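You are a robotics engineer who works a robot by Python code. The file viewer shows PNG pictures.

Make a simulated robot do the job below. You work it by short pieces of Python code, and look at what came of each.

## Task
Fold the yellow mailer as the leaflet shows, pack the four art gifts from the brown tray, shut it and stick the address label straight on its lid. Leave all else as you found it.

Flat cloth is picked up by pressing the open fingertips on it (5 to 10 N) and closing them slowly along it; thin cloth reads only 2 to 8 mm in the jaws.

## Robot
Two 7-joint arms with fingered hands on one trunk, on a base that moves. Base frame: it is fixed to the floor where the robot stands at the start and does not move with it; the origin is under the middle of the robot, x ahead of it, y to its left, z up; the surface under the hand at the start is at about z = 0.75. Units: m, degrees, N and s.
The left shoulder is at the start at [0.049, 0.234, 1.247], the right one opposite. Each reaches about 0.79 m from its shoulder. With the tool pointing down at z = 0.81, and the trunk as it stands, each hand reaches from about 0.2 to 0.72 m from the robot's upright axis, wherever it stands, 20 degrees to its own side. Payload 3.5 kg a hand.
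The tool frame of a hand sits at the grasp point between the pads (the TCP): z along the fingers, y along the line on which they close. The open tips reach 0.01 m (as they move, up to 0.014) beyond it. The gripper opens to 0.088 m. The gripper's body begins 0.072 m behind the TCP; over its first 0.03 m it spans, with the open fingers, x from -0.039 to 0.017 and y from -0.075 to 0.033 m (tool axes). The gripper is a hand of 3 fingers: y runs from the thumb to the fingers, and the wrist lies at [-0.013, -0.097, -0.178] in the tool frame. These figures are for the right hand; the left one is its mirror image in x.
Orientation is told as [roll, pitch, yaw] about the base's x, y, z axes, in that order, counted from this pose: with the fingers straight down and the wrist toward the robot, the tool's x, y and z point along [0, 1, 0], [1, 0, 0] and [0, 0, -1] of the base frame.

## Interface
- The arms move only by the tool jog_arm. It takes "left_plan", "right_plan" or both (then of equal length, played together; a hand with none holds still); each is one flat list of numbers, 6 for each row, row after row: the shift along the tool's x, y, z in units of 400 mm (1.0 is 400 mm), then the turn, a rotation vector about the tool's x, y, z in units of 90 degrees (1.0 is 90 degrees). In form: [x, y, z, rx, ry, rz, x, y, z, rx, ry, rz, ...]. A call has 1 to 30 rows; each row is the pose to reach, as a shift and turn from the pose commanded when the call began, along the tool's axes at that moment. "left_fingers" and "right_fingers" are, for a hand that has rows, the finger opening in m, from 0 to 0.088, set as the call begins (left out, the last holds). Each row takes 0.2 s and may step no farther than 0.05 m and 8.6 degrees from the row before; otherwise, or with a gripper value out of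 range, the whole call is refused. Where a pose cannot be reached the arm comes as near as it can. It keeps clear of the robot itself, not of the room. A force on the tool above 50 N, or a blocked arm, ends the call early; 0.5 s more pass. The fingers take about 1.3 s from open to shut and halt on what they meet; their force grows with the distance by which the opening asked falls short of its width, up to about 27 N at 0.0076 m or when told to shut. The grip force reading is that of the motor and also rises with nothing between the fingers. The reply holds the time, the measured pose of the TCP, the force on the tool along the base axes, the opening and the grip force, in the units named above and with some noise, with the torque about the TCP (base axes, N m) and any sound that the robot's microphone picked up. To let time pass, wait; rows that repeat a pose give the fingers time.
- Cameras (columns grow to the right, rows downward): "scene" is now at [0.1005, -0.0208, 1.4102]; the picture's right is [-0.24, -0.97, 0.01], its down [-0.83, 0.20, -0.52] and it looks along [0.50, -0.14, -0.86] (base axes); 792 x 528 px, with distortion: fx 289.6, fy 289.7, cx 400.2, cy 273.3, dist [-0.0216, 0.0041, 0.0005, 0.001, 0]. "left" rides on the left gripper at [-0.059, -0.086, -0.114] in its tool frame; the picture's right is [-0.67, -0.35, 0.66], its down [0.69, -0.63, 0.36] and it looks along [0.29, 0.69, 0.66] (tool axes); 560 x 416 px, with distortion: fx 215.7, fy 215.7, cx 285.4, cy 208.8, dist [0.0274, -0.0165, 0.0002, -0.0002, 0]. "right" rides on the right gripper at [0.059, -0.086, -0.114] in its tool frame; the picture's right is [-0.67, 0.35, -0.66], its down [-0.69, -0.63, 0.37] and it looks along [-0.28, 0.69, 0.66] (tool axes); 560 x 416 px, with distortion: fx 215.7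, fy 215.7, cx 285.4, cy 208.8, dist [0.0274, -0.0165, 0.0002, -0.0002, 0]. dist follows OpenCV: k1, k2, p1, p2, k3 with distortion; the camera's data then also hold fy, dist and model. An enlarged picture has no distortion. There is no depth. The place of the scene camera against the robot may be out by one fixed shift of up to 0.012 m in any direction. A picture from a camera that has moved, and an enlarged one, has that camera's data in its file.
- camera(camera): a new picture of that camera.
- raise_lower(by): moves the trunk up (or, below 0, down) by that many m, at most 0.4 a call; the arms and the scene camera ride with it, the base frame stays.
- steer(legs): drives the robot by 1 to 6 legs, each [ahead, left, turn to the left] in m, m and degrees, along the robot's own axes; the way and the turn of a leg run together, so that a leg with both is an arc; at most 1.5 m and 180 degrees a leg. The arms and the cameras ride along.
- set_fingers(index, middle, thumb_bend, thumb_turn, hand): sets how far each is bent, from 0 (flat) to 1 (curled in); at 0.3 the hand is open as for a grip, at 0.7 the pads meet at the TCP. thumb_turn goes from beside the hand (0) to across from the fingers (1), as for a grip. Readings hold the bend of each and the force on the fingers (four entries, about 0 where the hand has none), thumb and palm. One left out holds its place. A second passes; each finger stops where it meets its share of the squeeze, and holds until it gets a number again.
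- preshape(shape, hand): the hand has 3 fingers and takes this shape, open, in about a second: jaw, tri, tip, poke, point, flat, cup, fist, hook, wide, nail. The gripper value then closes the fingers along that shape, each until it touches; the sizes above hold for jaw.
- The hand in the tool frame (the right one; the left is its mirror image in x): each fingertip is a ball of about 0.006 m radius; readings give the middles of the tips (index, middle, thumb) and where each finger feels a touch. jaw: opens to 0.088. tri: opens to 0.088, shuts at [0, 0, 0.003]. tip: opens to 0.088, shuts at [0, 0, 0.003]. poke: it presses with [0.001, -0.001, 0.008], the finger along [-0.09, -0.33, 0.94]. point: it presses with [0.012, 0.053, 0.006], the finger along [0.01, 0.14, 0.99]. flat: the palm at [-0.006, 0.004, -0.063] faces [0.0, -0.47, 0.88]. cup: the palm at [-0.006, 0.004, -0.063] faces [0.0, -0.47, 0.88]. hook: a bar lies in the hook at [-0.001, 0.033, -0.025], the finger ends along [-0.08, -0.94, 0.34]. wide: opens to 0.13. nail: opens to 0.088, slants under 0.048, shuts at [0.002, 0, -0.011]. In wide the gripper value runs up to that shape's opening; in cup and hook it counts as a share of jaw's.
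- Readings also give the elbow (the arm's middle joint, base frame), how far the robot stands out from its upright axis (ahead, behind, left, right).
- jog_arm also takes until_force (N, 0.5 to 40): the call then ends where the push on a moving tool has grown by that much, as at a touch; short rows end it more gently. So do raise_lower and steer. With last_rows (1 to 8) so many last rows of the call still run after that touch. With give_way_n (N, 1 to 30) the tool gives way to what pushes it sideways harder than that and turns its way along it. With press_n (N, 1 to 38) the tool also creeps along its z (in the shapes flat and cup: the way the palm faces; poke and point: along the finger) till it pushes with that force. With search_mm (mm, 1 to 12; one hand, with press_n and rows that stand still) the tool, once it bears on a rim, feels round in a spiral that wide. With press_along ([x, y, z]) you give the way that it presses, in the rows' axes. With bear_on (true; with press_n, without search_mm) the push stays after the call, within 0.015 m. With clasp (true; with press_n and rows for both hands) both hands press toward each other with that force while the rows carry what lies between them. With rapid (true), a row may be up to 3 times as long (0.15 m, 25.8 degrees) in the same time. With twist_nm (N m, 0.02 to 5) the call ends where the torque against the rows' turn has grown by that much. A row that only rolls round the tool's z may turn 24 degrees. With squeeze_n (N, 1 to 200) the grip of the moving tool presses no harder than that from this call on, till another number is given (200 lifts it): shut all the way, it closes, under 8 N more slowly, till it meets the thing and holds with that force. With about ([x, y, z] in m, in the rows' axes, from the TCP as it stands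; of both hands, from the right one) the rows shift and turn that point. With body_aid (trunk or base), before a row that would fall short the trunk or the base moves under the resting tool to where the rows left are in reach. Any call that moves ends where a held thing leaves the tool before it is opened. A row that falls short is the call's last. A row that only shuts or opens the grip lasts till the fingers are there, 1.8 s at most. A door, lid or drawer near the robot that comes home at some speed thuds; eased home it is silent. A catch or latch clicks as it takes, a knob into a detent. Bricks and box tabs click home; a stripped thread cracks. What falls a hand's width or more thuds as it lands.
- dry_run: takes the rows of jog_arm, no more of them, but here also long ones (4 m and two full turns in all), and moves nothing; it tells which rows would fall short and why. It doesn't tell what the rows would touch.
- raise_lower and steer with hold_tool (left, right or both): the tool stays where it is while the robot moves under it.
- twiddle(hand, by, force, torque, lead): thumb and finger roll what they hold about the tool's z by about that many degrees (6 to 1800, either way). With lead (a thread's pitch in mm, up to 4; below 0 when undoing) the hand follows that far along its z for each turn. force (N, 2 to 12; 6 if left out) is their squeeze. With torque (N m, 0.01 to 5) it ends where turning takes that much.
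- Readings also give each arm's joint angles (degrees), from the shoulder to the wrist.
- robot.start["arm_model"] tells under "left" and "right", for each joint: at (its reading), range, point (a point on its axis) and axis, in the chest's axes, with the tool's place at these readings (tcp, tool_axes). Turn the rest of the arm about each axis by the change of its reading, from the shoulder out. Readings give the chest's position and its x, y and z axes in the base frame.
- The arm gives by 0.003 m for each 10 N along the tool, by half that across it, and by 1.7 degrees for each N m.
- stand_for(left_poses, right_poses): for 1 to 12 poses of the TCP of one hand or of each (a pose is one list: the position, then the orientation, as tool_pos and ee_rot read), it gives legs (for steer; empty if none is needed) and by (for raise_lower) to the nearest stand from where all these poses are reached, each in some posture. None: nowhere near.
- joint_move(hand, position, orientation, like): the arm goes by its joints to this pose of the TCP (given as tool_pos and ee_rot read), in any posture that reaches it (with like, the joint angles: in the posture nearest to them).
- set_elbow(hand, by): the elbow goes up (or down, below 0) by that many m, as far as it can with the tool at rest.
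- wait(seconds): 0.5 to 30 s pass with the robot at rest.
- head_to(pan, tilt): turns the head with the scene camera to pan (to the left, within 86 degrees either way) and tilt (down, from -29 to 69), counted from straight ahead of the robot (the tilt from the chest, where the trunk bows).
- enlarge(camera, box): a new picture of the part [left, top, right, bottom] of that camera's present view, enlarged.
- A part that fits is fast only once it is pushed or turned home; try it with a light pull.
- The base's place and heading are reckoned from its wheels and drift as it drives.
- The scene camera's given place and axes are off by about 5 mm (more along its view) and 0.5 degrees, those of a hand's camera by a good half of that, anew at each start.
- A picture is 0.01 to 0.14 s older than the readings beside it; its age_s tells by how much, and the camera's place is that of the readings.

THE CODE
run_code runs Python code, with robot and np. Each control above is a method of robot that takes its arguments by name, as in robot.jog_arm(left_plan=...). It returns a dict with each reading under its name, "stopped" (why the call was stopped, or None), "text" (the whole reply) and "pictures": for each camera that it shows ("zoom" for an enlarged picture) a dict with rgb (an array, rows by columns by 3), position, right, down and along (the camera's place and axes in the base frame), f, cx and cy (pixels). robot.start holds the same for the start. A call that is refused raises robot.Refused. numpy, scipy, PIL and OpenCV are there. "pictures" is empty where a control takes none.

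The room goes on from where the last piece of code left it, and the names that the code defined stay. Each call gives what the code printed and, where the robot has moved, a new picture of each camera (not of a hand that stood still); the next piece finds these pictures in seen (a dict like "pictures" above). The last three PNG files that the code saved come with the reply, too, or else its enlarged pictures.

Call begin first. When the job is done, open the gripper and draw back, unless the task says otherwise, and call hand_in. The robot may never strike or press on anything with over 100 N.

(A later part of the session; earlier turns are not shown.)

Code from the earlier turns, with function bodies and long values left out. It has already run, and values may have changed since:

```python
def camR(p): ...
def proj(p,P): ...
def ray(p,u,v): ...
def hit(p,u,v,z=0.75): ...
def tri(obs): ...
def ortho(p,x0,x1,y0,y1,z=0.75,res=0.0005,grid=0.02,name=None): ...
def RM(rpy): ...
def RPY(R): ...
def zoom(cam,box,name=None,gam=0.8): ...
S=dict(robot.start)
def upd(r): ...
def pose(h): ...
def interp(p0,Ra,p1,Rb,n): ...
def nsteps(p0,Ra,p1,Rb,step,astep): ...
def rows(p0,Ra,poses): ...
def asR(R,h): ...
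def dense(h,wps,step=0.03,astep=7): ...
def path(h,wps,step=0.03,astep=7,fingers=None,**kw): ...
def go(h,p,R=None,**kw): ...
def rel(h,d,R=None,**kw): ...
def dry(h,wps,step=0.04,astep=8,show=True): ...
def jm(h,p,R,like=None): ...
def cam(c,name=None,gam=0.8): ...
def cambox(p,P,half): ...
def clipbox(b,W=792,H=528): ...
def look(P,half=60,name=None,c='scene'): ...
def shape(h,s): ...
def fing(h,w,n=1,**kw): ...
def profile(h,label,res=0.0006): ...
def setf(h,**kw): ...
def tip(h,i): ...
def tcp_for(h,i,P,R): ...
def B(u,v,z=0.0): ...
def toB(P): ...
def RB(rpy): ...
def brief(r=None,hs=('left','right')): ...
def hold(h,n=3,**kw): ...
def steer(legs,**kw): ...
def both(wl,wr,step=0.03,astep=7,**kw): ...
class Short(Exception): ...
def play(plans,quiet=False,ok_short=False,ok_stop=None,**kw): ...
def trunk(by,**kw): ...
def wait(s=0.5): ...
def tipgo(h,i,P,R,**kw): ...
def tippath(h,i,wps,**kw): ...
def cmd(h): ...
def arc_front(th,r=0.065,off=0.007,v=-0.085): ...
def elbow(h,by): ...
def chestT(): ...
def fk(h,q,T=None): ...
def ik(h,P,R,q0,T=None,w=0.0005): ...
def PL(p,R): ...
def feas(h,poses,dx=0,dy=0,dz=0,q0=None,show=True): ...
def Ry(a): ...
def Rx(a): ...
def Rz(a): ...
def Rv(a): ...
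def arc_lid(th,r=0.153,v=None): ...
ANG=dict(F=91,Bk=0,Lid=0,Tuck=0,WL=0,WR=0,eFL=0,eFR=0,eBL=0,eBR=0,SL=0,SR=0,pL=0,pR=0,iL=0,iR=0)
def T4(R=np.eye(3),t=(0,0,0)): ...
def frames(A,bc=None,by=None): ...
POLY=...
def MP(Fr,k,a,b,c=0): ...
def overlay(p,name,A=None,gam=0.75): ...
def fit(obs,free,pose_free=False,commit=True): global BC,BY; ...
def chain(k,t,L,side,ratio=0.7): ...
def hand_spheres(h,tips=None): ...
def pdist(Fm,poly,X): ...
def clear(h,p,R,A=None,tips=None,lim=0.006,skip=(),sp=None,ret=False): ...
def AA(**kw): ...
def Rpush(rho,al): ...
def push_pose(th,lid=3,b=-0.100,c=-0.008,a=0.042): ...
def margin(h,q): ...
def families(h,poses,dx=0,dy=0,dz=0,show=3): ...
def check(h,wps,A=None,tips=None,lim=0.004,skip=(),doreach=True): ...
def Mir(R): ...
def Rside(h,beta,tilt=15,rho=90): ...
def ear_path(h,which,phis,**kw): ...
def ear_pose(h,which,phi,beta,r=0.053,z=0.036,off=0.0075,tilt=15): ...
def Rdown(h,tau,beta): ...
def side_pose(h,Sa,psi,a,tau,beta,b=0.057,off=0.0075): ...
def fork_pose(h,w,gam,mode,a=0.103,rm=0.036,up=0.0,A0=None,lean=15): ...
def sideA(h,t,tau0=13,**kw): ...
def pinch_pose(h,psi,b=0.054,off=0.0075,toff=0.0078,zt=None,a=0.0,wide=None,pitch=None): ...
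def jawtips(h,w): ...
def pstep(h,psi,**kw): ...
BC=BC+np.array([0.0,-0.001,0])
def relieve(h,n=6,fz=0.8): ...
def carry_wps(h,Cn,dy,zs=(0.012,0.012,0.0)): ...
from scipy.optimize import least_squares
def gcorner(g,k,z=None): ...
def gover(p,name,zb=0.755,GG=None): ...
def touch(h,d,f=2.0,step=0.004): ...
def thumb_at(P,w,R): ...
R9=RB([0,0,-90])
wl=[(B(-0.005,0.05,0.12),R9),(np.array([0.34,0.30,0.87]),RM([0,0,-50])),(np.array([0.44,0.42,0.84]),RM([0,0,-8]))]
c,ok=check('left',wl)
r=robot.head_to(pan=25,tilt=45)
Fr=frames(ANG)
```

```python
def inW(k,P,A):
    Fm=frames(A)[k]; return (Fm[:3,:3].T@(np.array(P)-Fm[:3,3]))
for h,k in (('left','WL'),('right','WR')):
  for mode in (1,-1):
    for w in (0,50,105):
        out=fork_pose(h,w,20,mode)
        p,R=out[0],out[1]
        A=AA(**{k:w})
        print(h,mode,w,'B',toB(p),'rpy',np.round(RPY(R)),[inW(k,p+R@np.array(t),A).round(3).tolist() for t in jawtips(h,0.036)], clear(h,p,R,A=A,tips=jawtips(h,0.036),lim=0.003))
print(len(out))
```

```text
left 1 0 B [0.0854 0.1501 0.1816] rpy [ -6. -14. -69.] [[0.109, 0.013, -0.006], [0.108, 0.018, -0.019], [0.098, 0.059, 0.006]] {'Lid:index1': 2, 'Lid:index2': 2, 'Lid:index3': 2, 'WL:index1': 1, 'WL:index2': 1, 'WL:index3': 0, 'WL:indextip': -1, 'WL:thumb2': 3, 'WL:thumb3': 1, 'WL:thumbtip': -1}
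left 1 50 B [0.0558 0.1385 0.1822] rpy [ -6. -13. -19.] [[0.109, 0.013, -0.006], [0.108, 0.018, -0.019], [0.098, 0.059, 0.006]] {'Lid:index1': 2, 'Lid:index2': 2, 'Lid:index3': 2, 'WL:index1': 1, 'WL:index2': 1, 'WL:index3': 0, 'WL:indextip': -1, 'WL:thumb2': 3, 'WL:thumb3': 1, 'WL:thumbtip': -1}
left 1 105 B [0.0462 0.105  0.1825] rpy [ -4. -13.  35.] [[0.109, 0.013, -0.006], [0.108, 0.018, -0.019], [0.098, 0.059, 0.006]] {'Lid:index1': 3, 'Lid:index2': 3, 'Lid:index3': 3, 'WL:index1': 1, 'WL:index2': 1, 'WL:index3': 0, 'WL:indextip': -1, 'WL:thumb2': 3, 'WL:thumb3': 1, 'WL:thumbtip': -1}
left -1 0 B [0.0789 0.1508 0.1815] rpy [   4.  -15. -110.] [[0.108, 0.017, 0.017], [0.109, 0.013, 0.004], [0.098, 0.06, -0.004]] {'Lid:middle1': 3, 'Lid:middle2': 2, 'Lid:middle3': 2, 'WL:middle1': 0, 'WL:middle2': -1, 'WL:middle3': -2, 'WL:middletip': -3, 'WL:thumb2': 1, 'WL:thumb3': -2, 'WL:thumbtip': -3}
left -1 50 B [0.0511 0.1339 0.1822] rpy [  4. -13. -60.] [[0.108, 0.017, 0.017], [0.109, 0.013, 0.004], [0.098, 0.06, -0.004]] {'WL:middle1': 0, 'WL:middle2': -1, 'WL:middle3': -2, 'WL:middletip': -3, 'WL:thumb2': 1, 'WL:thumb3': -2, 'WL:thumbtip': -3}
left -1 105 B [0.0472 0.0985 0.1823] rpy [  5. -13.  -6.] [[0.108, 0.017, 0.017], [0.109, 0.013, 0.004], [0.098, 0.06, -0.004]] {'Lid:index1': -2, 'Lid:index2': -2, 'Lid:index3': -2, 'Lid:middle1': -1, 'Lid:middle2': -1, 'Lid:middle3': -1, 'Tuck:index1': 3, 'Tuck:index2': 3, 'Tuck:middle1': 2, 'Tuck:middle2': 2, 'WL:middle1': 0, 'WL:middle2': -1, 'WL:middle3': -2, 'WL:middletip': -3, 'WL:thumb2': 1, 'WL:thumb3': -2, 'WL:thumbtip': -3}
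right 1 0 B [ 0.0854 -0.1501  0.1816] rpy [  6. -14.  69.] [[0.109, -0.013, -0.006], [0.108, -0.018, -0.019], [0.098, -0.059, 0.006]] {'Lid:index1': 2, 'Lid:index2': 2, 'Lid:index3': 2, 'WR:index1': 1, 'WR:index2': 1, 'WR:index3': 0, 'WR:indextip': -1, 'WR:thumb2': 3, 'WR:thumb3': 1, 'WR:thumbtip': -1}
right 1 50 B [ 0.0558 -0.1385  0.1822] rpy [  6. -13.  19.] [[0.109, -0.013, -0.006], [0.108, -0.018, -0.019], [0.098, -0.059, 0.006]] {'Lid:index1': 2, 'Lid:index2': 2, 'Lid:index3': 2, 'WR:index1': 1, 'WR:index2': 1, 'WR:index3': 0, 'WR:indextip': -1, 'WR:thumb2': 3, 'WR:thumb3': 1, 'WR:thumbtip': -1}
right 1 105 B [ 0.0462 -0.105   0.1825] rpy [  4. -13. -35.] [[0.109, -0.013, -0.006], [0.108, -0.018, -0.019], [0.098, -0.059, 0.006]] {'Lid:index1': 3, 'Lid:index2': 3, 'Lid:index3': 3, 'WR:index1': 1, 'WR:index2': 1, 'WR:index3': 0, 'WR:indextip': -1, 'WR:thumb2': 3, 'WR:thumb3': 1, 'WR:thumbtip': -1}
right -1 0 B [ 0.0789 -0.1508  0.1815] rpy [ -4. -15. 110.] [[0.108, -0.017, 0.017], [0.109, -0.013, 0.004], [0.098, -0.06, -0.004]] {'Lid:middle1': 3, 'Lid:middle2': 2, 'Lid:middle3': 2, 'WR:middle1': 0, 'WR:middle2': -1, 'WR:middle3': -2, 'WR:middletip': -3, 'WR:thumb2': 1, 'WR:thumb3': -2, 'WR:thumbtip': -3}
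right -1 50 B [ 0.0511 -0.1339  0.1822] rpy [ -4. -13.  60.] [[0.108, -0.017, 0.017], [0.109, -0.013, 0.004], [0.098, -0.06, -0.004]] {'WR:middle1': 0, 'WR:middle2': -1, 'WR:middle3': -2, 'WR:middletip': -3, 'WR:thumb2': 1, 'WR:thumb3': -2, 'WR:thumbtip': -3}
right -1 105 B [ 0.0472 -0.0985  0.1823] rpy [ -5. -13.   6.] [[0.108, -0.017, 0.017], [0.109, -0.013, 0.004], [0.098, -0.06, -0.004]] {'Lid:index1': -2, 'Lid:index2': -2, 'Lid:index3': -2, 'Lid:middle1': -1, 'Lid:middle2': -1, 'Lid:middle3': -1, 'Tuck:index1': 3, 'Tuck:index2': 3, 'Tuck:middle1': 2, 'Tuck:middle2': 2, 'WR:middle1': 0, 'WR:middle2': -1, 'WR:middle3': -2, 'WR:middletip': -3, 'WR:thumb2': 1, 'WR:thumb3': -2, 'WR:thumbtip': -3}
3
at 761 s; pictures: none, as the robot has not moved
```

```python
def LP(th,a,v,c):
    # point in lid frame, lid at th degrees from vertical (toward robot)
    t=np.radians(th); ea=np.array([-np.sin(t),0,np.cos(t)]); ec=np.array([-np.cos(t),0,-np.sin(t)])
    q=np.array([HU,v,HZ])+a*ea+c*ec
    return B(*q)
HU,HZ=0.0805,0.078
def Ldir(th,a,v,c):
    return LP(th,a,v,c)-LP(th,0,0,0)
def cgrip_R(h,th,mix=45,ang=35):
    s=1 if h=='left' else -1
    y=Ldir(th,0,-s*np.sin(np.radians(ang)),-np.cos(np.radians(ang)))
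    bi=Ldir(th,0,-s*np.cos(np.radians(ang)),np.sin(np.radians(ang)))
    z=np.cos(np.radians(mix))*bi+np.sin(np.radians(mix))*Ldir(th,-1,0,0)
    return np.array([np.cross(y,z),y,z]).T
keyL={'fork':[fork_pose('left',w,g,-1)[:2] for w,g in ((0,50),(0,25),(50,25),(105,25))],
 'sup1':[(LP(0,0.135,0.04,0.01),Ry(-75)@RM([0,0,-90]))],
 'sup2':[(LP(0,0.135,0.06,0.01),Ry(-75)@RM([0,0,90]))],
 'cg':[(LP(th,0.115,0.095,0.02),cgrip_R('left',35)) for th in (0,30,60,75)],
 'stop':[(B(0.092,0.03,0.05),RB([0,0,-90]))]}
keyR={'A':[(LP(0,0.21,-0.04,-0.012),Rx(35)@RM([0,0,90])),(LP(0,0.15,-0.04,0.055),Rx(35)@RM([0,0,90]))],
 'front':[(B(-0.04,-0.02,0.115),RB([0,-24,0])),(B(-0.06,-0.02,0.09),RB([0,0,0]))]}
print(S['chest position'],S['robot x, y, heading'])
print('left joints',[(j['range']) for j in robot.start['arm_model']['left']['joints']] if 'joints' in robot.start['arm_model']['left'] else robot.start['arm_model']['left'].keys())
for dx,dz in ((-0.05,0.09),(-0.05,0.16)):
    print('=====',dx,dz)
    for k,v in keyL.items():
        print(k); feas('left',v,dx=dx,dy=-0.092,dz=dz)
    for k,v in keyR.items():
        print(k); feas('right',v,dx=dx,dy=-0.092,dz=dz)
```

```text
[-0.0502, 0.1498, 1.1326] [-0.0691, 0.151, 0.2]
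left joints dict_keys(['at', 'range', 'point', 'axis', 'slides', 'tcp', 'tool_axes'])
===== -0.05 0.09
fork
    left [0.427 0.212 0.931] err 0.0000 0.0 [ 86.  36. -97.  39. -63. 110.  10.] elb [0.25 0.37 1.19] wr [0.51 0.31 1.09]
    left [0.426 0.21  0.931] err 0.0000 0.0 [ 83.  46. -91.  56. -51.  86.  43.] elb [0.23 0.42 1.19] wr [0.48 0.34 1.08]
    left [0.398 0.193 0.932] err 0.0000 0.0 [  95.   64. -113.  104.   -9.    3.   89.] elb [0.19 0.48 1.26] wr [0.34 0.31 1.08]
    left [0.394 0.158 0.932] err 0.0000 0.0 [  98.   47. -111.  117.   45.  -78.  131.] elb [0.24 0.4  1.26] wr [0.26 0.18 1.09]
sup1
    left [0.418 0.099 0.963] err 0.0000 0.0 [ 61.  49. -80. 113. -16. -48.  29.] elb [0.18 0.46 1.1 ] wr [0.25 0.2  1.02]
sup2
    left [0.418 0.119 0.963] err 0.0059 3.6 [ 18. -20. -25.  92. -59. -84. 169.] elb [-0.    0.18  0.95] wr [0.24 0.04 1.01]
cg
    left [0.408 0.154 0.943] err 0.0000 0.0 [ 65.  62. -80.  98.   3.   8.  87.] elb [0.16 0.51 1.16] wr [0.34 0.32 1.04]
    left [0.353 0.154 0.918] err 0.0000 0.0 [ 53.  64. -73. 108.   1.   2.  85.] elb [0.13 0.53 1.13] wr [0.28 0.32 1.01]
    left [0.318 0.154 0.868] err 0.0000 0.0 [ 41.  61. -67. 107.  -4.   2.  79.] elb [0.09 0.53 1.09] wr [0.25 0.32 0.96]
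    left [0.311 0.154 0.838] err 0.0000 0.0 [ 37.  57. -66. 103.  -6.   5.  76.] elb [0.08 0.52 1.06] wr [0.24 0.32 0.93]
stop
    left [0.439 0.089 0.8  ] err 0.0000 0.0 [ 65.  20. -58.  45. 115. -67. -53.] elb [0.21 0.32 1.07] wr [0.45 0.19 0.98]
A
    right [0.44  0.019 1.038] err 0.0001 0.0 [ 61.  38. -37.  73. 142. -73. -48.] elb [ 0.2 -0.3  1.1] wr [ 0.45 -0.16  1.13]
    right [0.372 0.019 0.978] err 0.0000 0.0 [ 47.  41. -37.  89. 134. -64. -50.] elb [ 0.15 -0.33  1.05] wr [ 0.39 -0.16  1.07]
front
    right [0.307 0.039 0.865] err 0.0000 0.0 [ 15.  10. -49. 113. -14. -87.  81.] elb [-0.01 -0.21  0.92] wr [0.15 0.03 0.99]
    right [0.287 0.039 0.84 ] err 0.0000 0.0 [  14.   -1.  -37.  111.   11. -105.   70.] elb [-0.01 -0.15  0.92] wr [0.19 0.03 1.02]
===== -0.05 0.16
fork
    left [0.427 0.212 0.931] err 0.0023 0.7 [ 77.  20. -80.  11. -89. 122.  -5.] elb [0.24 0.3  1.19] wr [0.51 0.31 1.09]
    left [0.426 0.21  0.931] err 0.0098 2.8 [  74.   18.  -25.    5. -132.  119.   14.] elb [0.24 0.31 1.19] wr [0.5  0.34 1.07]
    left [0.398 0.193 0.932] err 0.0786 22.5 [  69.   17.    2.    5. -135.   94.   54.] elb [0.23 0.32 1.17] wr [0.48 0.35 1.03]
    left [0.394 0.158 0.932] err 0.1228 34.7 [  81.   -1.  -37.    5. -161.   67.  169.] elb [0.23 0.19 1.2 ] wr [0.48 0.12 1.09]
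sup1
    left [0.418 0.099 0.963] err 0.0000 0.0 [ 58.  43. -87. 102. -32. -47.  43.] elb [0.18 0.44 1.15] wr [0.25 0.2  1.02]
sup2
    left [0.418 0.119 0.963] err 0.0138 8.5 [ 14. -20. -21.  87. -64. -73. 169.] elb [-0.02  0.18  1.01] wr [0.24 0.05 1.02]
cg
    left [0.408 0.154 0.943] err 0.0000 0.0 [ 56.  55. -75.  88.  -1.  13.  79.] elb [0.15 0.49 1.18] wr [0.34 0.32 1.04]
    left [0.353 0.154 0.918] err 0.0000 0.0 [ 45.  56. -70.  96.  -2.   8.  75.] elb [0.12 0.51 1.15] wr [0.28 0.32 1.01]
    left [0.318 0.154 0.868] err 0.0000 0.0 [ 35.  52. -65.  93.  -5.  10.  68.] elb [0.08 0.5  1.11] wr [0.25 0.32 0.96]
    left [0.311 0.154 0.838] err 0.0000 0.0 [ 32.  48. -64.  88.  -7.  14.  65.] elb [0.07 0.49 1.09] wr [0.24 0.32 0.93]
stop
    left [0.439 0.089 0.8  ] err 0.0051 1.3 [ 69.   5. -75.  11. 142. -62. -80.] elb [0.21 0.24 1.13] wr [0.44 0.19 0.98]
A
    right [0.44  0.019 1.038] err 0.0000 0.0 [ 54.  29. -29.  66. 135. -79. -53.] elb [ 0.19 -0.27  1.12] wr [ 0.45 -0.16  1.13]
    right [0.372 0.019 0.978] err 0.0000 0.0 [ 40.  30. -30.  79. 129. -73. -56.] elb [ 0.13 -0.29  1.07] wr [ 0.39 -0.16  1.07]
front
    right [0.307 0.039 0.865] err 0.0000 0.0 [ 13.  10. -50. 101. -24. -75.  87.] elb [-0.02 -0.21  0.99] wr [0.15 0.03 0.99]
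    right [0.287 0.039 0.84 ] err 0.0000 0.0 [ 14.   3. -40. 100.   5. -90.  72.] elb [-0.01 -0.17  0.99] wr [0.19 0.03 1.02]
at 761 s; pictures: none, as the robot has not moved
```

```python
print(robot.start['arm_model']['left']['range'])
print(S['left_joint angles'],S['right_joint angles'])
for lean in (15,8):
  seq=[fork_pose('left',w,g,-1,lean=lean)[:2] for w,g in ((0,50),(0,25),(25,25),(50,25),(80,25),(105,25))]
  for dx,dz in ((-0.03,0.06),(0.0,0.09)):
    print('=====',lean,dx,dz)
    feas('left',seq,dx=dx,dy=-0.092,dz=dz,q0=np.array([50,40,-20,60,135,-110,-50.]))
```

```text
[[-66.0, 170.0], [-23.0, 147.0], [-147.0, 147.0], [2.0, 144.0], [-164.0, 164.0], [-164.0, 164.0], [-172.0, 172.0]]
[33.2, 136.8, -69.1, 136.5, 24.0, -14.3, 104.7] [-33.4, 73.4, 51.6, 142.6, 96.1, -87.2, 63.6]
===== 15 -0.03 0.06
    left [0.427 0.212 0.931] err 0.0000 0.0 [  65.   33.  -33.   55.  153. -138.  -60.] elb [0.24 0.39 1.08] wr [0.51 0.31 1.09]
    left [0.426 0.21  0.931] err 0.0000 0.0 [  56.   36.  -26.   67.  140. -117.  -48.] elb [0.21 0.42 1.05] wr [0.48 0.34 1.08]
    left [0.41  0.205 0.932] err 0.0000 0.0 [ 42.  38. -17.  91. 118. -95. -32.] elb [0.15 0.45 1.01] wr [0.41 0.34 1.08]
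    left [0.398 0.193 0.932] err 0.0000 0.0 [ 32.  34. -13. 109.  89. -86.  -6.] elb [0.11 0.45 0.97] wr [0.34 0.31 1.08]
    left [0.391 0.174 0.932] err 0.0000 0.0 [ 26.  20. -15. 122.  53. -96.  28.] elb [0.08 0.38 0.92] wr [0.28 0.25 1.09]
    left [0.394 0.158 0.932] err 0.0000 0.0 [  26.    5.  -20.  122.   26. -108.   49.] elb [0.08 0.3  0.91] wr [0.26 0.18 1.09]
===== 15 0.0 0.09
    left [0.427 0.212 0.931] err 0.0000 0.0 [  58.   34.  -32.   65.  148. -132.  -61.] elb [0.24 0.41 1.08] wr [0.51 0.31 1.09]
    left [0.426 0.21  0.931] err 0.0000 0.0 [  49.   37.  -25.   75.  137. -113.  -49.] elb [0.21 0.43 1.05] wr [0.48 0.34 1.08]
    left [0.41  0.205 0.932] err 0.0000 0.0 [ 35.  37. -16.  97. 114. -94. -33.] elb [0.15 0.45 1.01] wr [0.41 0.34 1.08]
    left [0.398 0.193 0.932] err 0.0000 0.0 [ 24.  31. -12. 114.  85. -86.  -8.] elb [0.1  0.44 0.97] wr [0.34 0.31 1.08]
    left [0.391 0.174 0.932] err 0.0000 0.0 [ 18.  14. -14. 125.  48. -94.  21.] elb [0.07 0.36 0.93] wr [0.28 0.25 1.09]
    left [0.394 0.158 0.932] err 0.0000 0.0 [  16.    0.  -21.  124.   17. -101.   41.] elb [0.05 0.28 0.92] wr [0.26 0.18 1.09]
===== 8 -0.03 0.06
    left [0.427 0.211 0.932] err 0.0000 0.0 [  67.   33.  -37.   56.  151. -138.  -56.] elb [0.24 0.39 1.08] wr [0.51 0.29 1.1 ]
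    left [0.426 0.21  0.932] err 0.0000 0.0 [  59.   37.  -30.   69.  137. -117.  -44.] elb [0.22 0.42 1.06] wr [0.48 0.32 1.1 ]
    left [0.41  0.204 0.932] err 0.0000 0.0 [ 47.  40. -23.  90. 117. -98. -25.] elb [0.17 0.45 1.02] wr [0.42 0.32 1.1 ]
    left [0.398 0.193 0.932] err 0.0000 0.0 [ 38.  39. -19. 107.  92. -89.   2.] elb [0.14 0.46 0.99] wr [0.35 0.3  1.1 ]
    left [0.392 0.174 0.933] err 0.0000 0.0 [ 33.  28. -20. 119.  63. -99.  40.] elb [0.12 0.41 0.95] wr [0.3  0.24 1.1 ]
    left [0.394 0.158 0.932] err 0.0000 0.0 [  33.   14.  -23.  119.   43. -118.   64.] elb [0.11 0.34 0.93] wr [0.28 0.18 1.1 ]
===== 8 0.0 0.09
    left [0.427 0.211 0.932] err 0.0000 0.0 [  60.   35.  -36.   66.  146. -132.  -56.] elb [0.25 0.4  1.09] wr [0.51 0.29 1.1 ]
    left [0.426 0.21  0.932] err 0.0000 0.0 [  52.   38.  -29.   77.  133. -114.  -44.] elb [0.22 0.43 1.06] wr [0.48 0.32 1.1 ]
    left [0.41  0.204 0.932] err 0.0000 0.0 [ 39.  39. -21.  96. 113. -96. -26.] elb [0.17 0.46 1.03] wr [0.42 0.32 1.1 ]
    left [0.398 0.193 0.932] err 0.0000 0.0 [ 30.  36. -18. 112.  88. -89.   0.] elb [0.13 0.45 1.  ] wr [0.35 0.3  1.1 ]
    left [0.392 0.174 0.933] err 0.0000 0.0 [ 25.  23. -19. 123.  57. -99.  35.] elb [0.1  0.4  0.95] wr [0.3  0.24 1.1 ]
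    left [0.394 0.158 0.932] err 0.0000 0.0 [  24.    9.  -23.  123.   33. -113.   57.] elb [0.09 0.32 0.93] wr [0.28 0.18 1.1 ]
at 761 s; pictures: none, as the robot has not moved
```

```python
trunk(0.06)
steer([[-0.031,-0.092,-0.2]])
r=robot.head_to(pan=0,tilt=56); upd(r)
def mirp(p): return np.array([p[0],2*BC[1]-p[1],p[2]])
pl=np.array([0.27,0.38,0.97]); 
print(ik('left',pl,RM([0,0,-50]),np.array([30,40,-15,100,100,-95,-20.])))
jm('left',pl,RM([0,0,-50]),like=[20,40,-10,110,95,-100,-20])
jm('right',mirp(pl),RM([0,0,50]),like=[20,40,-10,110,95,-100,-20])
print(S['left_joint angles'],S['right_joint angles'])
```

```text
L t=762.4 p [0.2461 0.619  0.978 ] rpy [-0.1, -0.1, 10.2] F [-0.5, 0.2, 0.5] w 0.0632 ff [0.0, 0.0, 0.1, 0.1, 0.1, 0.0] touch None
R t=762.4 p [ 0.2542 -0.2503  1.0394] rpy [0.0, -0.1, -4.8] F [0.6, -0.1, 0.2] w 0.0337 ff [0.0, 0.0, 0.1, 0.0, 0.1, 0.0] touch None
chest [-0.0707, 0.1508, 1.193] [-0.27, 0.185]
L t=764.0 p [0.2176 0.5222 0.9809] rpy [0.2, -0.4, 9.9] F [0.3, -0.4, -0.8] w 0.0632 ff [0.0, 0.0, 0.0, 0.1, 0.0, 0.1] touch None
R t=764.0 p [ 0.2184 -0.3467  1.0372] rpy [0.3, 0.0, -5.1] F [0.4, -0.2, -0.2] w 0.0337 ff [0.1, 0.0, 0.0, 0.1, 0.0, 0.0] touch None
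base [-0.1002, 0.0606, -0.4]
(array([  4.1788,  59.1445,  11.2303, 124.1388, 110.3038, -95.4279,   7.8947]), np.float64(4.359164884812909e-07), np.float64(7.908716675795733e-05))
L t=767.5 p [0.2709 0.3803 0.97  ] rpy [-0.1, -0.1, -49.9] F [0.6, 0.1, 0.2] w 0.0632 ff [0.0, 0.0, 0.0, 0.0, 0.0, 0.0] touch None
R t=769.7 p [ 0.2702 -0.2621  0.9693] rpy [0.3, -0.1, 49.9] F [0.4, 0.4, 1.1] w 0.0337 ff [0.1, 0.0, 0.0, 0.0, 0.0, 0.1] touch None
[2.2, 63.6, 10.4, 124.7, 110.2, -89.5, 6.1] [3.6, 62.6, 9.9, 124.3, 110.6, -91.1, 6.7]
at 770 s; pictures: scene, right, left
```

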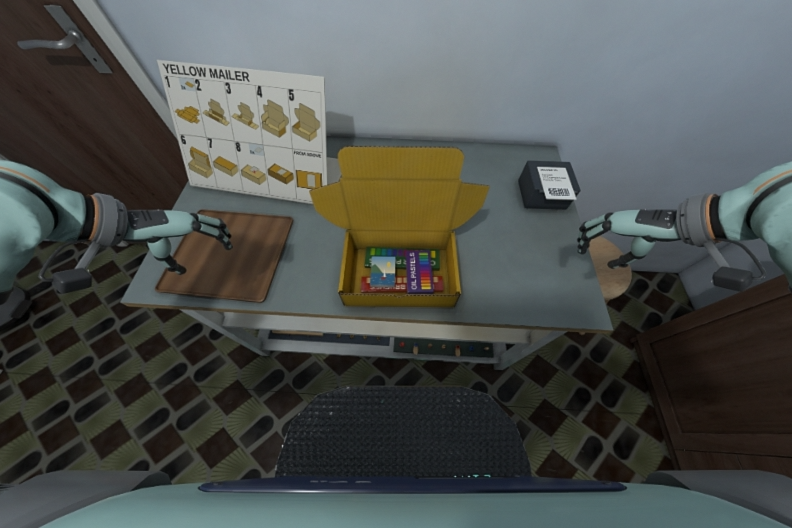

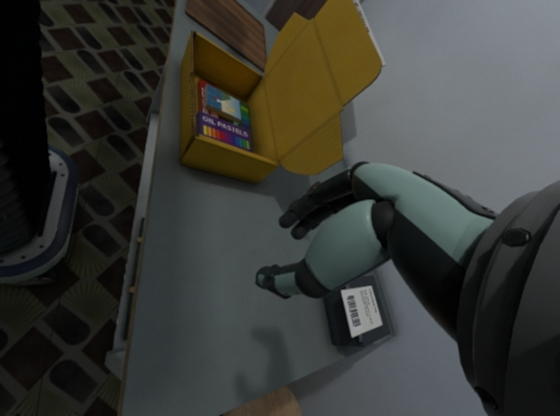

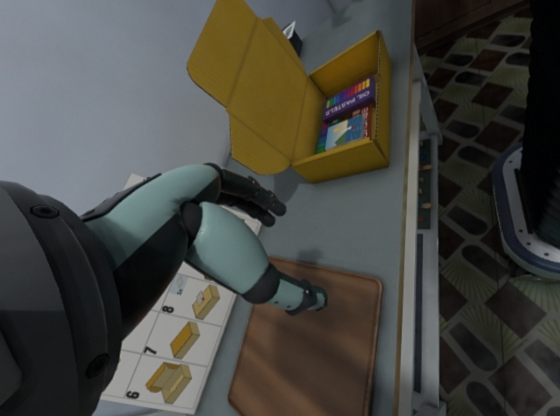

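```python
Zs=zoom('scene',[295,135,505,315],'zs.png')
Zl=zoom('left',[170,0,410,190],'zl.png')
Zr=zoom('right',[160,0,400,190],'zr.png')
overlay(Zs,'a.png'); overlay(Zl,'b.png'); overlay(Zr,'c.png')
```

```text
at 770 s; pictures: a.png, b.png, c.png
```

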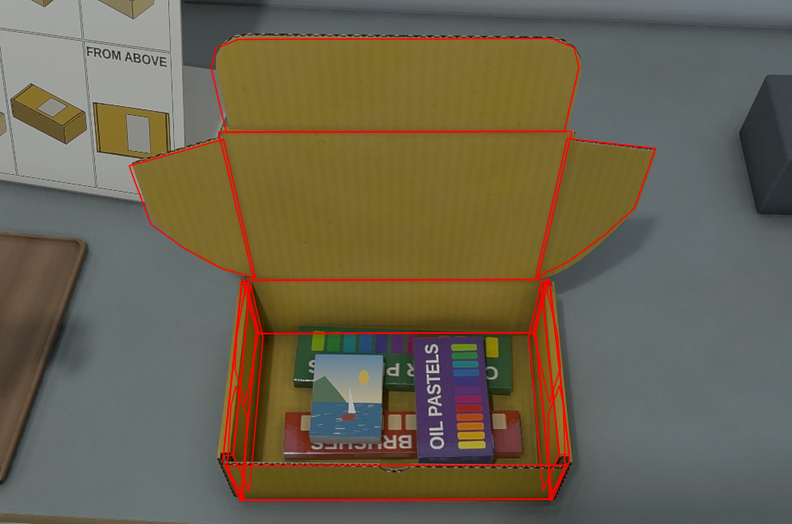

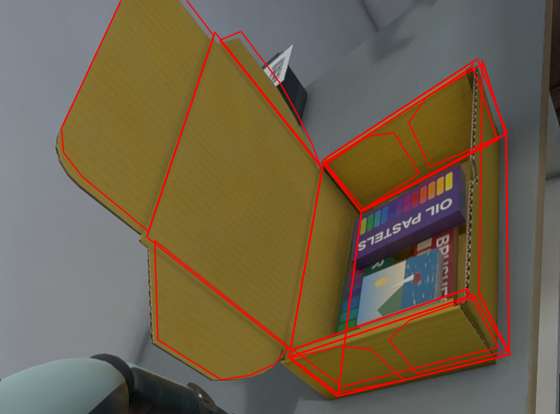

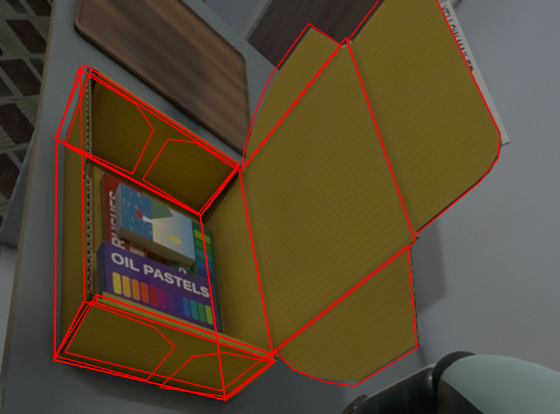

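```python
def mpt(P,n):
    # generic closing model; P dict of parameters
    s=1 if n[-1]=='L' else -1; k=n[:-1]
    hu,hv,H=P['hu'],P['hv'],P['H']
    t=np.radians(P['th']); ea=np.array([-np.sin(t),0,np.cos(t)]); ec=np.array([-np.cos(t),0,-np.sin(t)]); ev=np.array([0,s,0.])
    hinge=np.array([hu+P['db'],0,H])
    if k=='ft': q=np.array([-hu-P['df'],s*hv,H])
    elif k=='fb': q=np.array([-hu,s*hv,P['z0']])
    elif k=='bt': q=np.array([hu+P['db'],s*hv,H])
    elif k=='bb': q=np.array([hu,s*hv,P['z0']])
    elif k=='lid': q=hinge+P['L']*ea+0.1145*ev
    elif k in('wt','wm'):
        w=np.radians(P['w'+n[-1]]); a=0.124 if k=='wt' else 0.066
        q=hinge+a*ea+0.1125*ev+0.068*(np.cos(w)*ev+np.sin(w)*ec)
    elif k in ('tt','ts'):
        f=np.radians(P['ph']); r,vv=(0.070,0.09) if k=='tt' else (0.05,0.1095)
        q=hinge+P['L']*ea+vv*ev+r*(np.cos(f)*ea+np.sin(f)*ec)
    return np.array([P['x'],P['y'],0.75])+Rz(P['yaw'])@q
PM=dict(x=0.347,y=0.059,yaw=0.,hu=0.079,hv=0.1235,H=0.078,z0=0.002,df=0.002,db=0.0015,th=-1.,L=0.153,wL=0.,wR=-13.,ph=1.)
def fit2(obs,free,commit=True):
    def res(x):
        P=dict(PM); P.update(zip(free,x)); o=[]
        for p,d in obs:
            for n,px in d.items():
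                X=mpt(P,n); dist=(X-np.array(p['position']))@np.array(p['along'])
                o+=list((np.array(proj(p,X)).ravel()[:2]-px)/p['f']*dist*1000)
        return np.array(o)
    r=least_squares(res,[PM[k] for k in free],x_scale=[1 if k in('yaw','th','wL','wR','ph') else 0.002 for k in free])
    print({k:round(float(v),4) for k,v in zip(free,r.x)},'rms mm',np.sqrt(np.mean(r.fun**2)).round(2))
    if commit: PM.update(zip(free,r.x))
    return r
ob=[(Zs,dict(ftL=(220,460),ftR=(572,462),fbL=(237,497),fbR=(556,499),btL=(240,279),btR=(554,282),lidL=(219,131),lidR=(574,131),wtL=(131,164),wtR=(655,148))),
(Zl,dict(ftR=(474,61),ftL=(465,300),fbL=(498,362),fbR=(497,138),btL=(281,357),bbL=(333,399),lidL=(139,238),wtL=(152,344),wtR=(236,36))),
(Zr,dict(ftL=(88,68),ftR=(90,297),fbR=(60,362),fbL=(62,140),btR=(276,357),bbR=(228,402),lidR=(418,240),wtR=(418,349),wtL=(308,27)))]
r=fit2(ob,['x','y','yaw','hu','hv','H','z0','df','th','L','wL','wR'])
for o in ob: fit2([o],['x','y','yaw','th'],commit=False)
```

```text
{'x': 0.3507, 'y': 0.0596, 'yaw': -0.5407, 'hu': 0.0776, 'hv': 0.1251, 'H': 0.0761, 'z0': 0.0003, 'df': 0.004, 'th': -1.0411, 'L': 0.1541, 'wL': 0.0556, 'wR': -16.3983} rms mm 2.15
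{'x': 0.3475, 'y': 0.0583, 'yaw': -0.539, 'th': -1.3189} rms mm 0.89
{'x': 0.3532, 'y': 0.0589, 'yaw': -0.5499, 'th': -1.591} rms mm 1.3
{'x': 0.3511, 'y': 0.0612, 'yaw': -0.4347, 'th': -1.4225} rms mm 1.91
at 770 s; pictures: none, as the robot has not moved
```

```python
BC[:]=[0.3497,0.0596,0.75]; BY=-0.5
ANG.update(WL=0,WR=-16,Lid=0,Tuck=1.5,F=88)
HU,HZ=0.0807,0.076
r=robot.jog_arm(left_plan=[0]*6*3,right_plan=[0]*6*3,left_fingers=0.036,right_fingers=0.036,squeeze_n=200); upd(r)
W0={'left':0,'right':-16}
def fk_(h,w,g,up=0.0,rm=0.038,**kw): return fork_pose(h,w,g,-1,rm=rm,up=up,**kw)[:2]
wp={h:[fk_(h,W0[h]+30,50,up=0.085),fk_(h,W0[h],50,up=0.055)] for h in ('left','right')}
for h in wp:
    check(h,wp[h]+[fk_(h,W0[h],50)],tips=jawtips(h,0.036),lim=0.005)
```

```text
check left {'leaflet:wrist': (0, 0.97)} every row is in reach
check right {} right hand would fall short: row 2, 3 (row 2: joint 5 at its end (1 is at the shoulder); short by 0.016 m and 15.0 degrees; the last pose is in reach with the trunk moved by -0.15 m; with body_aid the robot looks for a place from which the rows are in reach)
at 772 s; pictures: scene, left
```

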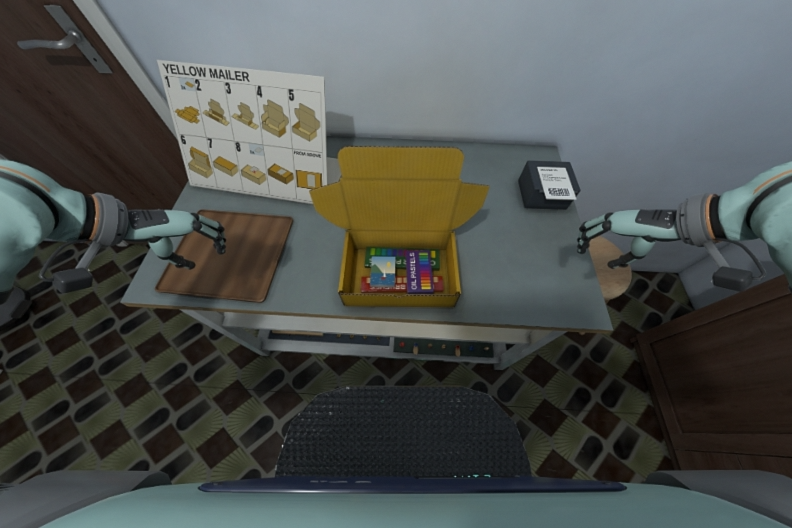

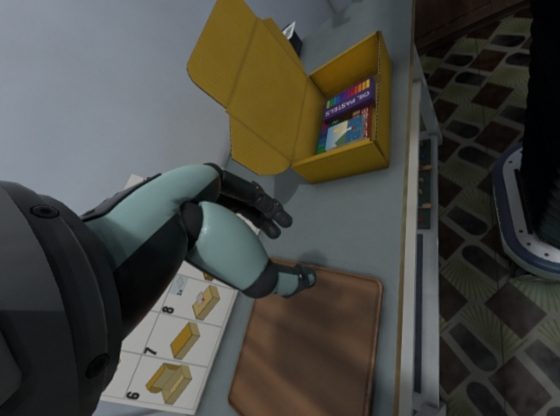

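```python
GI={'left':38,'right':33}
wp={h:[fk_(h,W0[h]+35,GI[h],up=0.085),fk_(h,W0[h],GI[h],up=0.055)] for h in ('left','right')}
for h in wp:
    check(h,wp[h]+[fk_(h,W0[h],GI[h])],tips=jawtips(h,0.052),lim=0.009)
    k='WL' if h=='left' else 'WR'
    p,R=fk_(h,W0[h],GI[h]); print([inW(k,p+R@np.array(t),ANG).round(3).tolist() for t in jawtips(h,0.052)])
```

```text
check left {} every row is in reach
[[0.108, 0.019, 0.027], [0.11, 0.011, 0.016], [0.097, 0.065, -0.016]]
check right {'Lid:middletip': (8, 0.84), 'WR:middletip': (7, 0.88), 'WR:thumbtip': (7, 0.88), 'WR:middle3': (8, 0.91)} every row is in reach
[[0.109, -0.017, 0.025], [0.111, -0.01, 0.014], [0.096, -0.067, -0.014]]
at 772 s; pictures: scene
```

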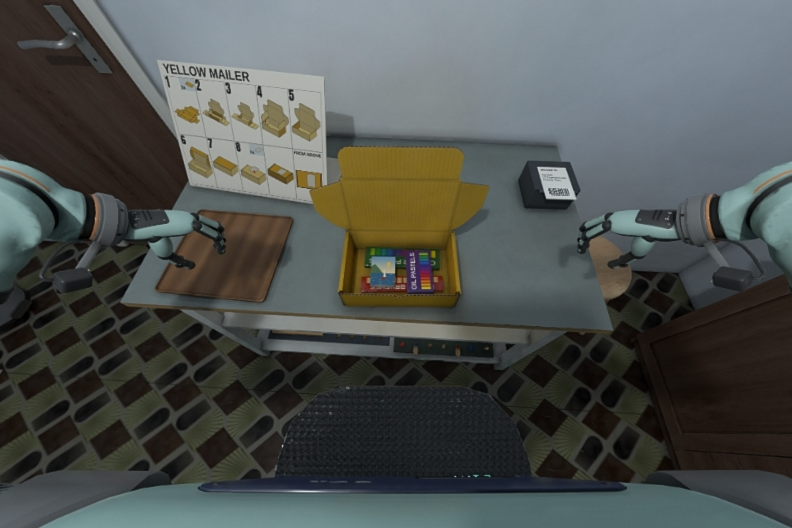

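```python
r=robot.jog_arm(left_plan=[0]*6*3,right_plan=[0]*6*3,left_fingers=0.052,right_fingers=0.052); upd(r)
both(wp['left'],wp['right'])
Hl=cam('left'); Hr=cam('right')
overlay(Hl,'a.png'); overlay(Hr,'b.png')
print(S['left_joint angles'],S['right_joint angles'])
```

```text
L t=776.1 p [0.4313 0.2132 0.9869] rpy [8.6, -12.8, -129.2] F [-0.5, 0.3, -0.2] w 0.0505 ff [0.1, 0.0, 0.0, 0.0, 0.0, 0.0] touch None
R t=776.1 p [ 0.4434 -0.0926  0.9847] rpy [-7.4, -13.0, 139.5] F [-0.2, 0.3, 0.9] w 0.0518 ff [0.0, 0.0, 0.0, 0.0, 0.0, 0.0] touch None
[64.8, 34.3, -29.1, 55.4, 153.9, -134.9, -48.6] [74.4, 25.0, -26.0, 32.9, 164.3, -161.4, -43.9]
at 776 s; pictures: scene, right, left, a.png, b.png
```

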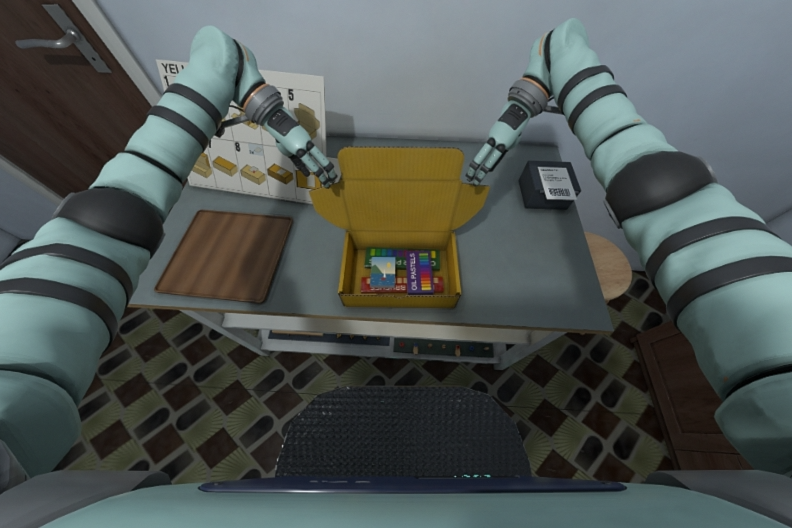

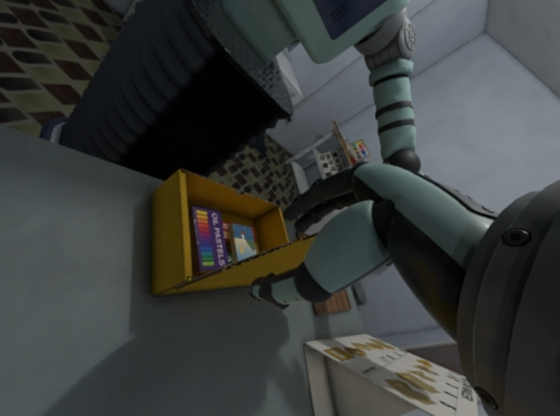

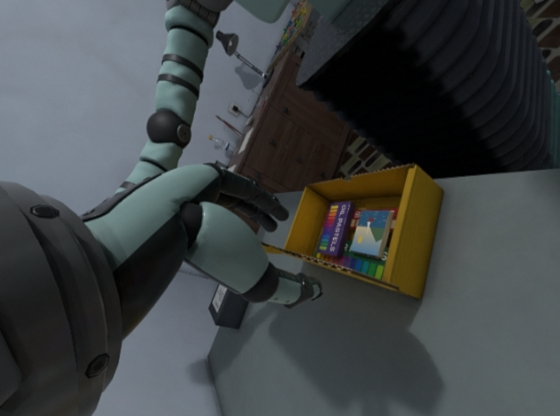

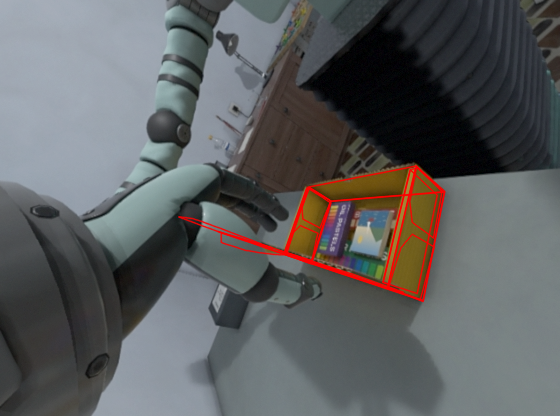

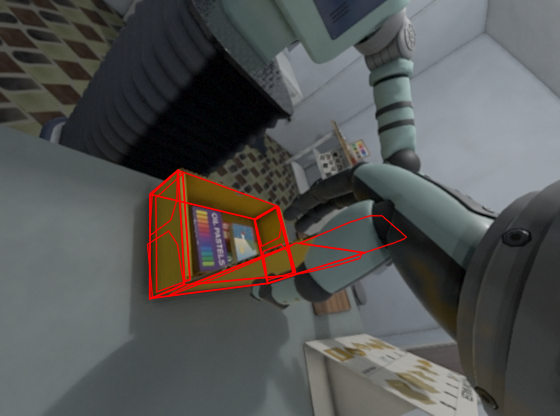

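```python
both([fk_('left',0,38)],[fk_('right',-16,33)],step=0.008,until_force=3)
print(S['stopped'])
if not S['stopped']:
    r=robot.jog_arm(left_plan=[0]*6*2,right_plan=[0]*6*2,left_fingers=0.038,right_fingers=0.038); upd(r); brief()
    both([fk_('left',0,26),fk_('left',12,25)],[fk_('right',-12,26),fk_('right',12,25)],step=0.008,astep=4)
    Zs=zoom('scene',[270,110,530,320],'zs.png')
```

```text
L t=778.9 p [0.4308 0.2151 0.9307] rpy [8.2, -12.5, -129.1] F [-0.4, 0.1, 0.1] w 0.0505 ff [0.0, 0.0, 0.0, 0.0, 0.0, 0.0] touch None
R t=778.9 p [ 0.4361 -0.0961  0.9317] rpy [-7.5, -13.6, 139.1] F [-0.2, -0.4, -0.9] w 0.0518 ff [0.0, 0.1, 0.0, 0.0, 0.1, 0.1] touch None
None
L t=780.4 p [0.4308 0.2153 0.9308] rpy [8.2, -12.5, -129.1] F [0.2, 0.1, 0.1] w 0.0379 ff [0.0, 0.0, 0.0, 0.0, 0.1, 0.1] touch 
R t=780.4 p [ 0.4361 -0.0961  0.9317] rpy [-7.5, -13.6, 139.1] F [-0.7, -0.8, 0.3] w 0.0374 ff [0.0, 0.0, 0.0, 0.1, 0.1, 0.0] touch 
L t=782.8 p [0.4211 0.2093 0.9311] rpy [5.2, -13.7, -104.3] F [-0.1, 0.4, -0.3] w 0.0379 ff [0.0, 1.5, 0.1, 0.0, 1.8, 0.0] touch [None, [0.0147, 0.0233, 0.0031], [-0.0053, -0.0236, 0.0034]]
R t=782.8 p [ 0.4184 -0.0915  0.933 ] rpy [-5.1, -14.3, 102.9] F [-0.2, -0.5, -0.4] w 0.038 ff [0.1, 1.3, 0.0, 0.0, 1.3, 0.0] touch [None, [-0.0127, 0.023, 0.0043], [0.0049, -0.0238, 0.0014]]
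at 783 s; pictures: scene, right, left, zs.png
```

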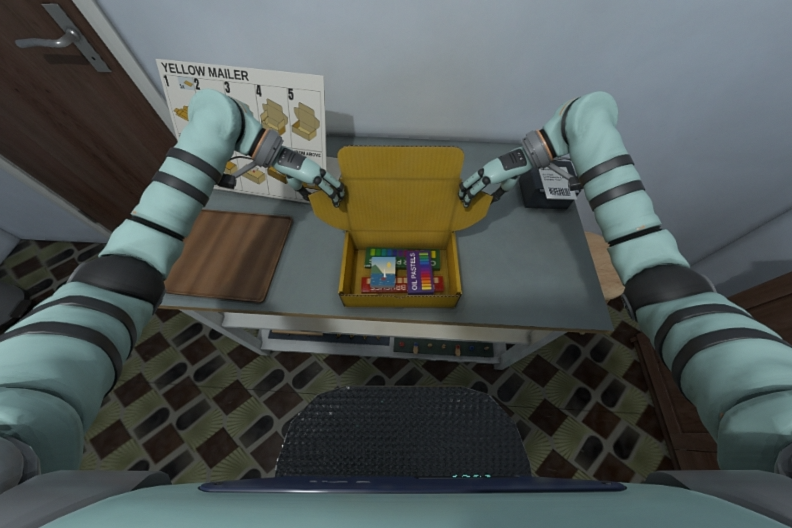

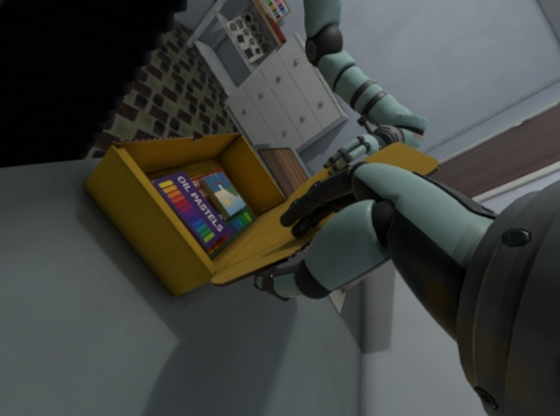

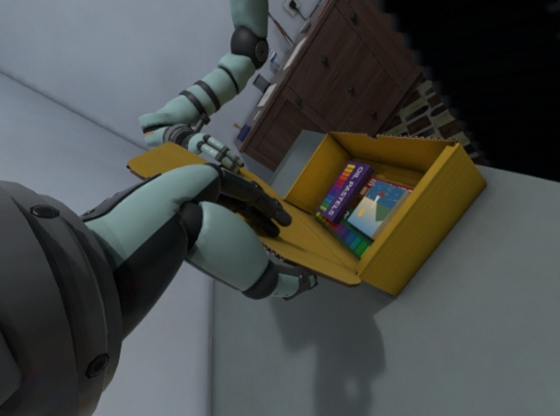

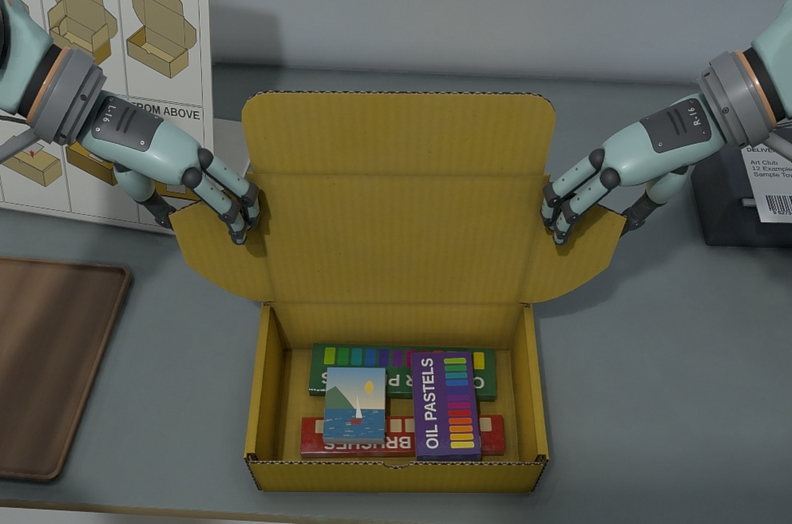

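```python
def fseq(h,ws,g=25,**kw): return [fk_(h,w,g,**kw) for w in ws]
ws=[20,30,40,50,60]
both(fseq('left',ws,rm=0.0365),fseq('right',ws,rm=0.0365),step=0.008,astep=4)
Zs=zoom('scene',[270,110,530,320],'zs.png')
overlay(Zs,'a.png',A=AA(WL=60,WR=60))
```

```text
L t=786.4 p [0.3978 0.1885 0.9318] rpy [5.2, -12.7, -55.9] F [0.6, 0.6, 0.1] w 0.0377 ff [0.1, 1.4, 0.1, 0.0, 2.2, 0.0] touch [None, [0.0141, 0.0234, 0.0028], [-0.0045, -0.023, 0.0019]]
R t=786.4 p [ 0.3953 -0.0692  0.9326] rpy [-5.4, -12.5, 55.5] F [-0.4, 0.9, 2.1] w 0.0371 ff [0.1, 2.3, 0.0, 0.1, 2.3, 0.0] touch [None, [-0.013, 0.0231, 0.004], [0.0046, -0.0245, 0.0021]]
at 786 s; pictures: scene, right, left, zs.png, a.png
```

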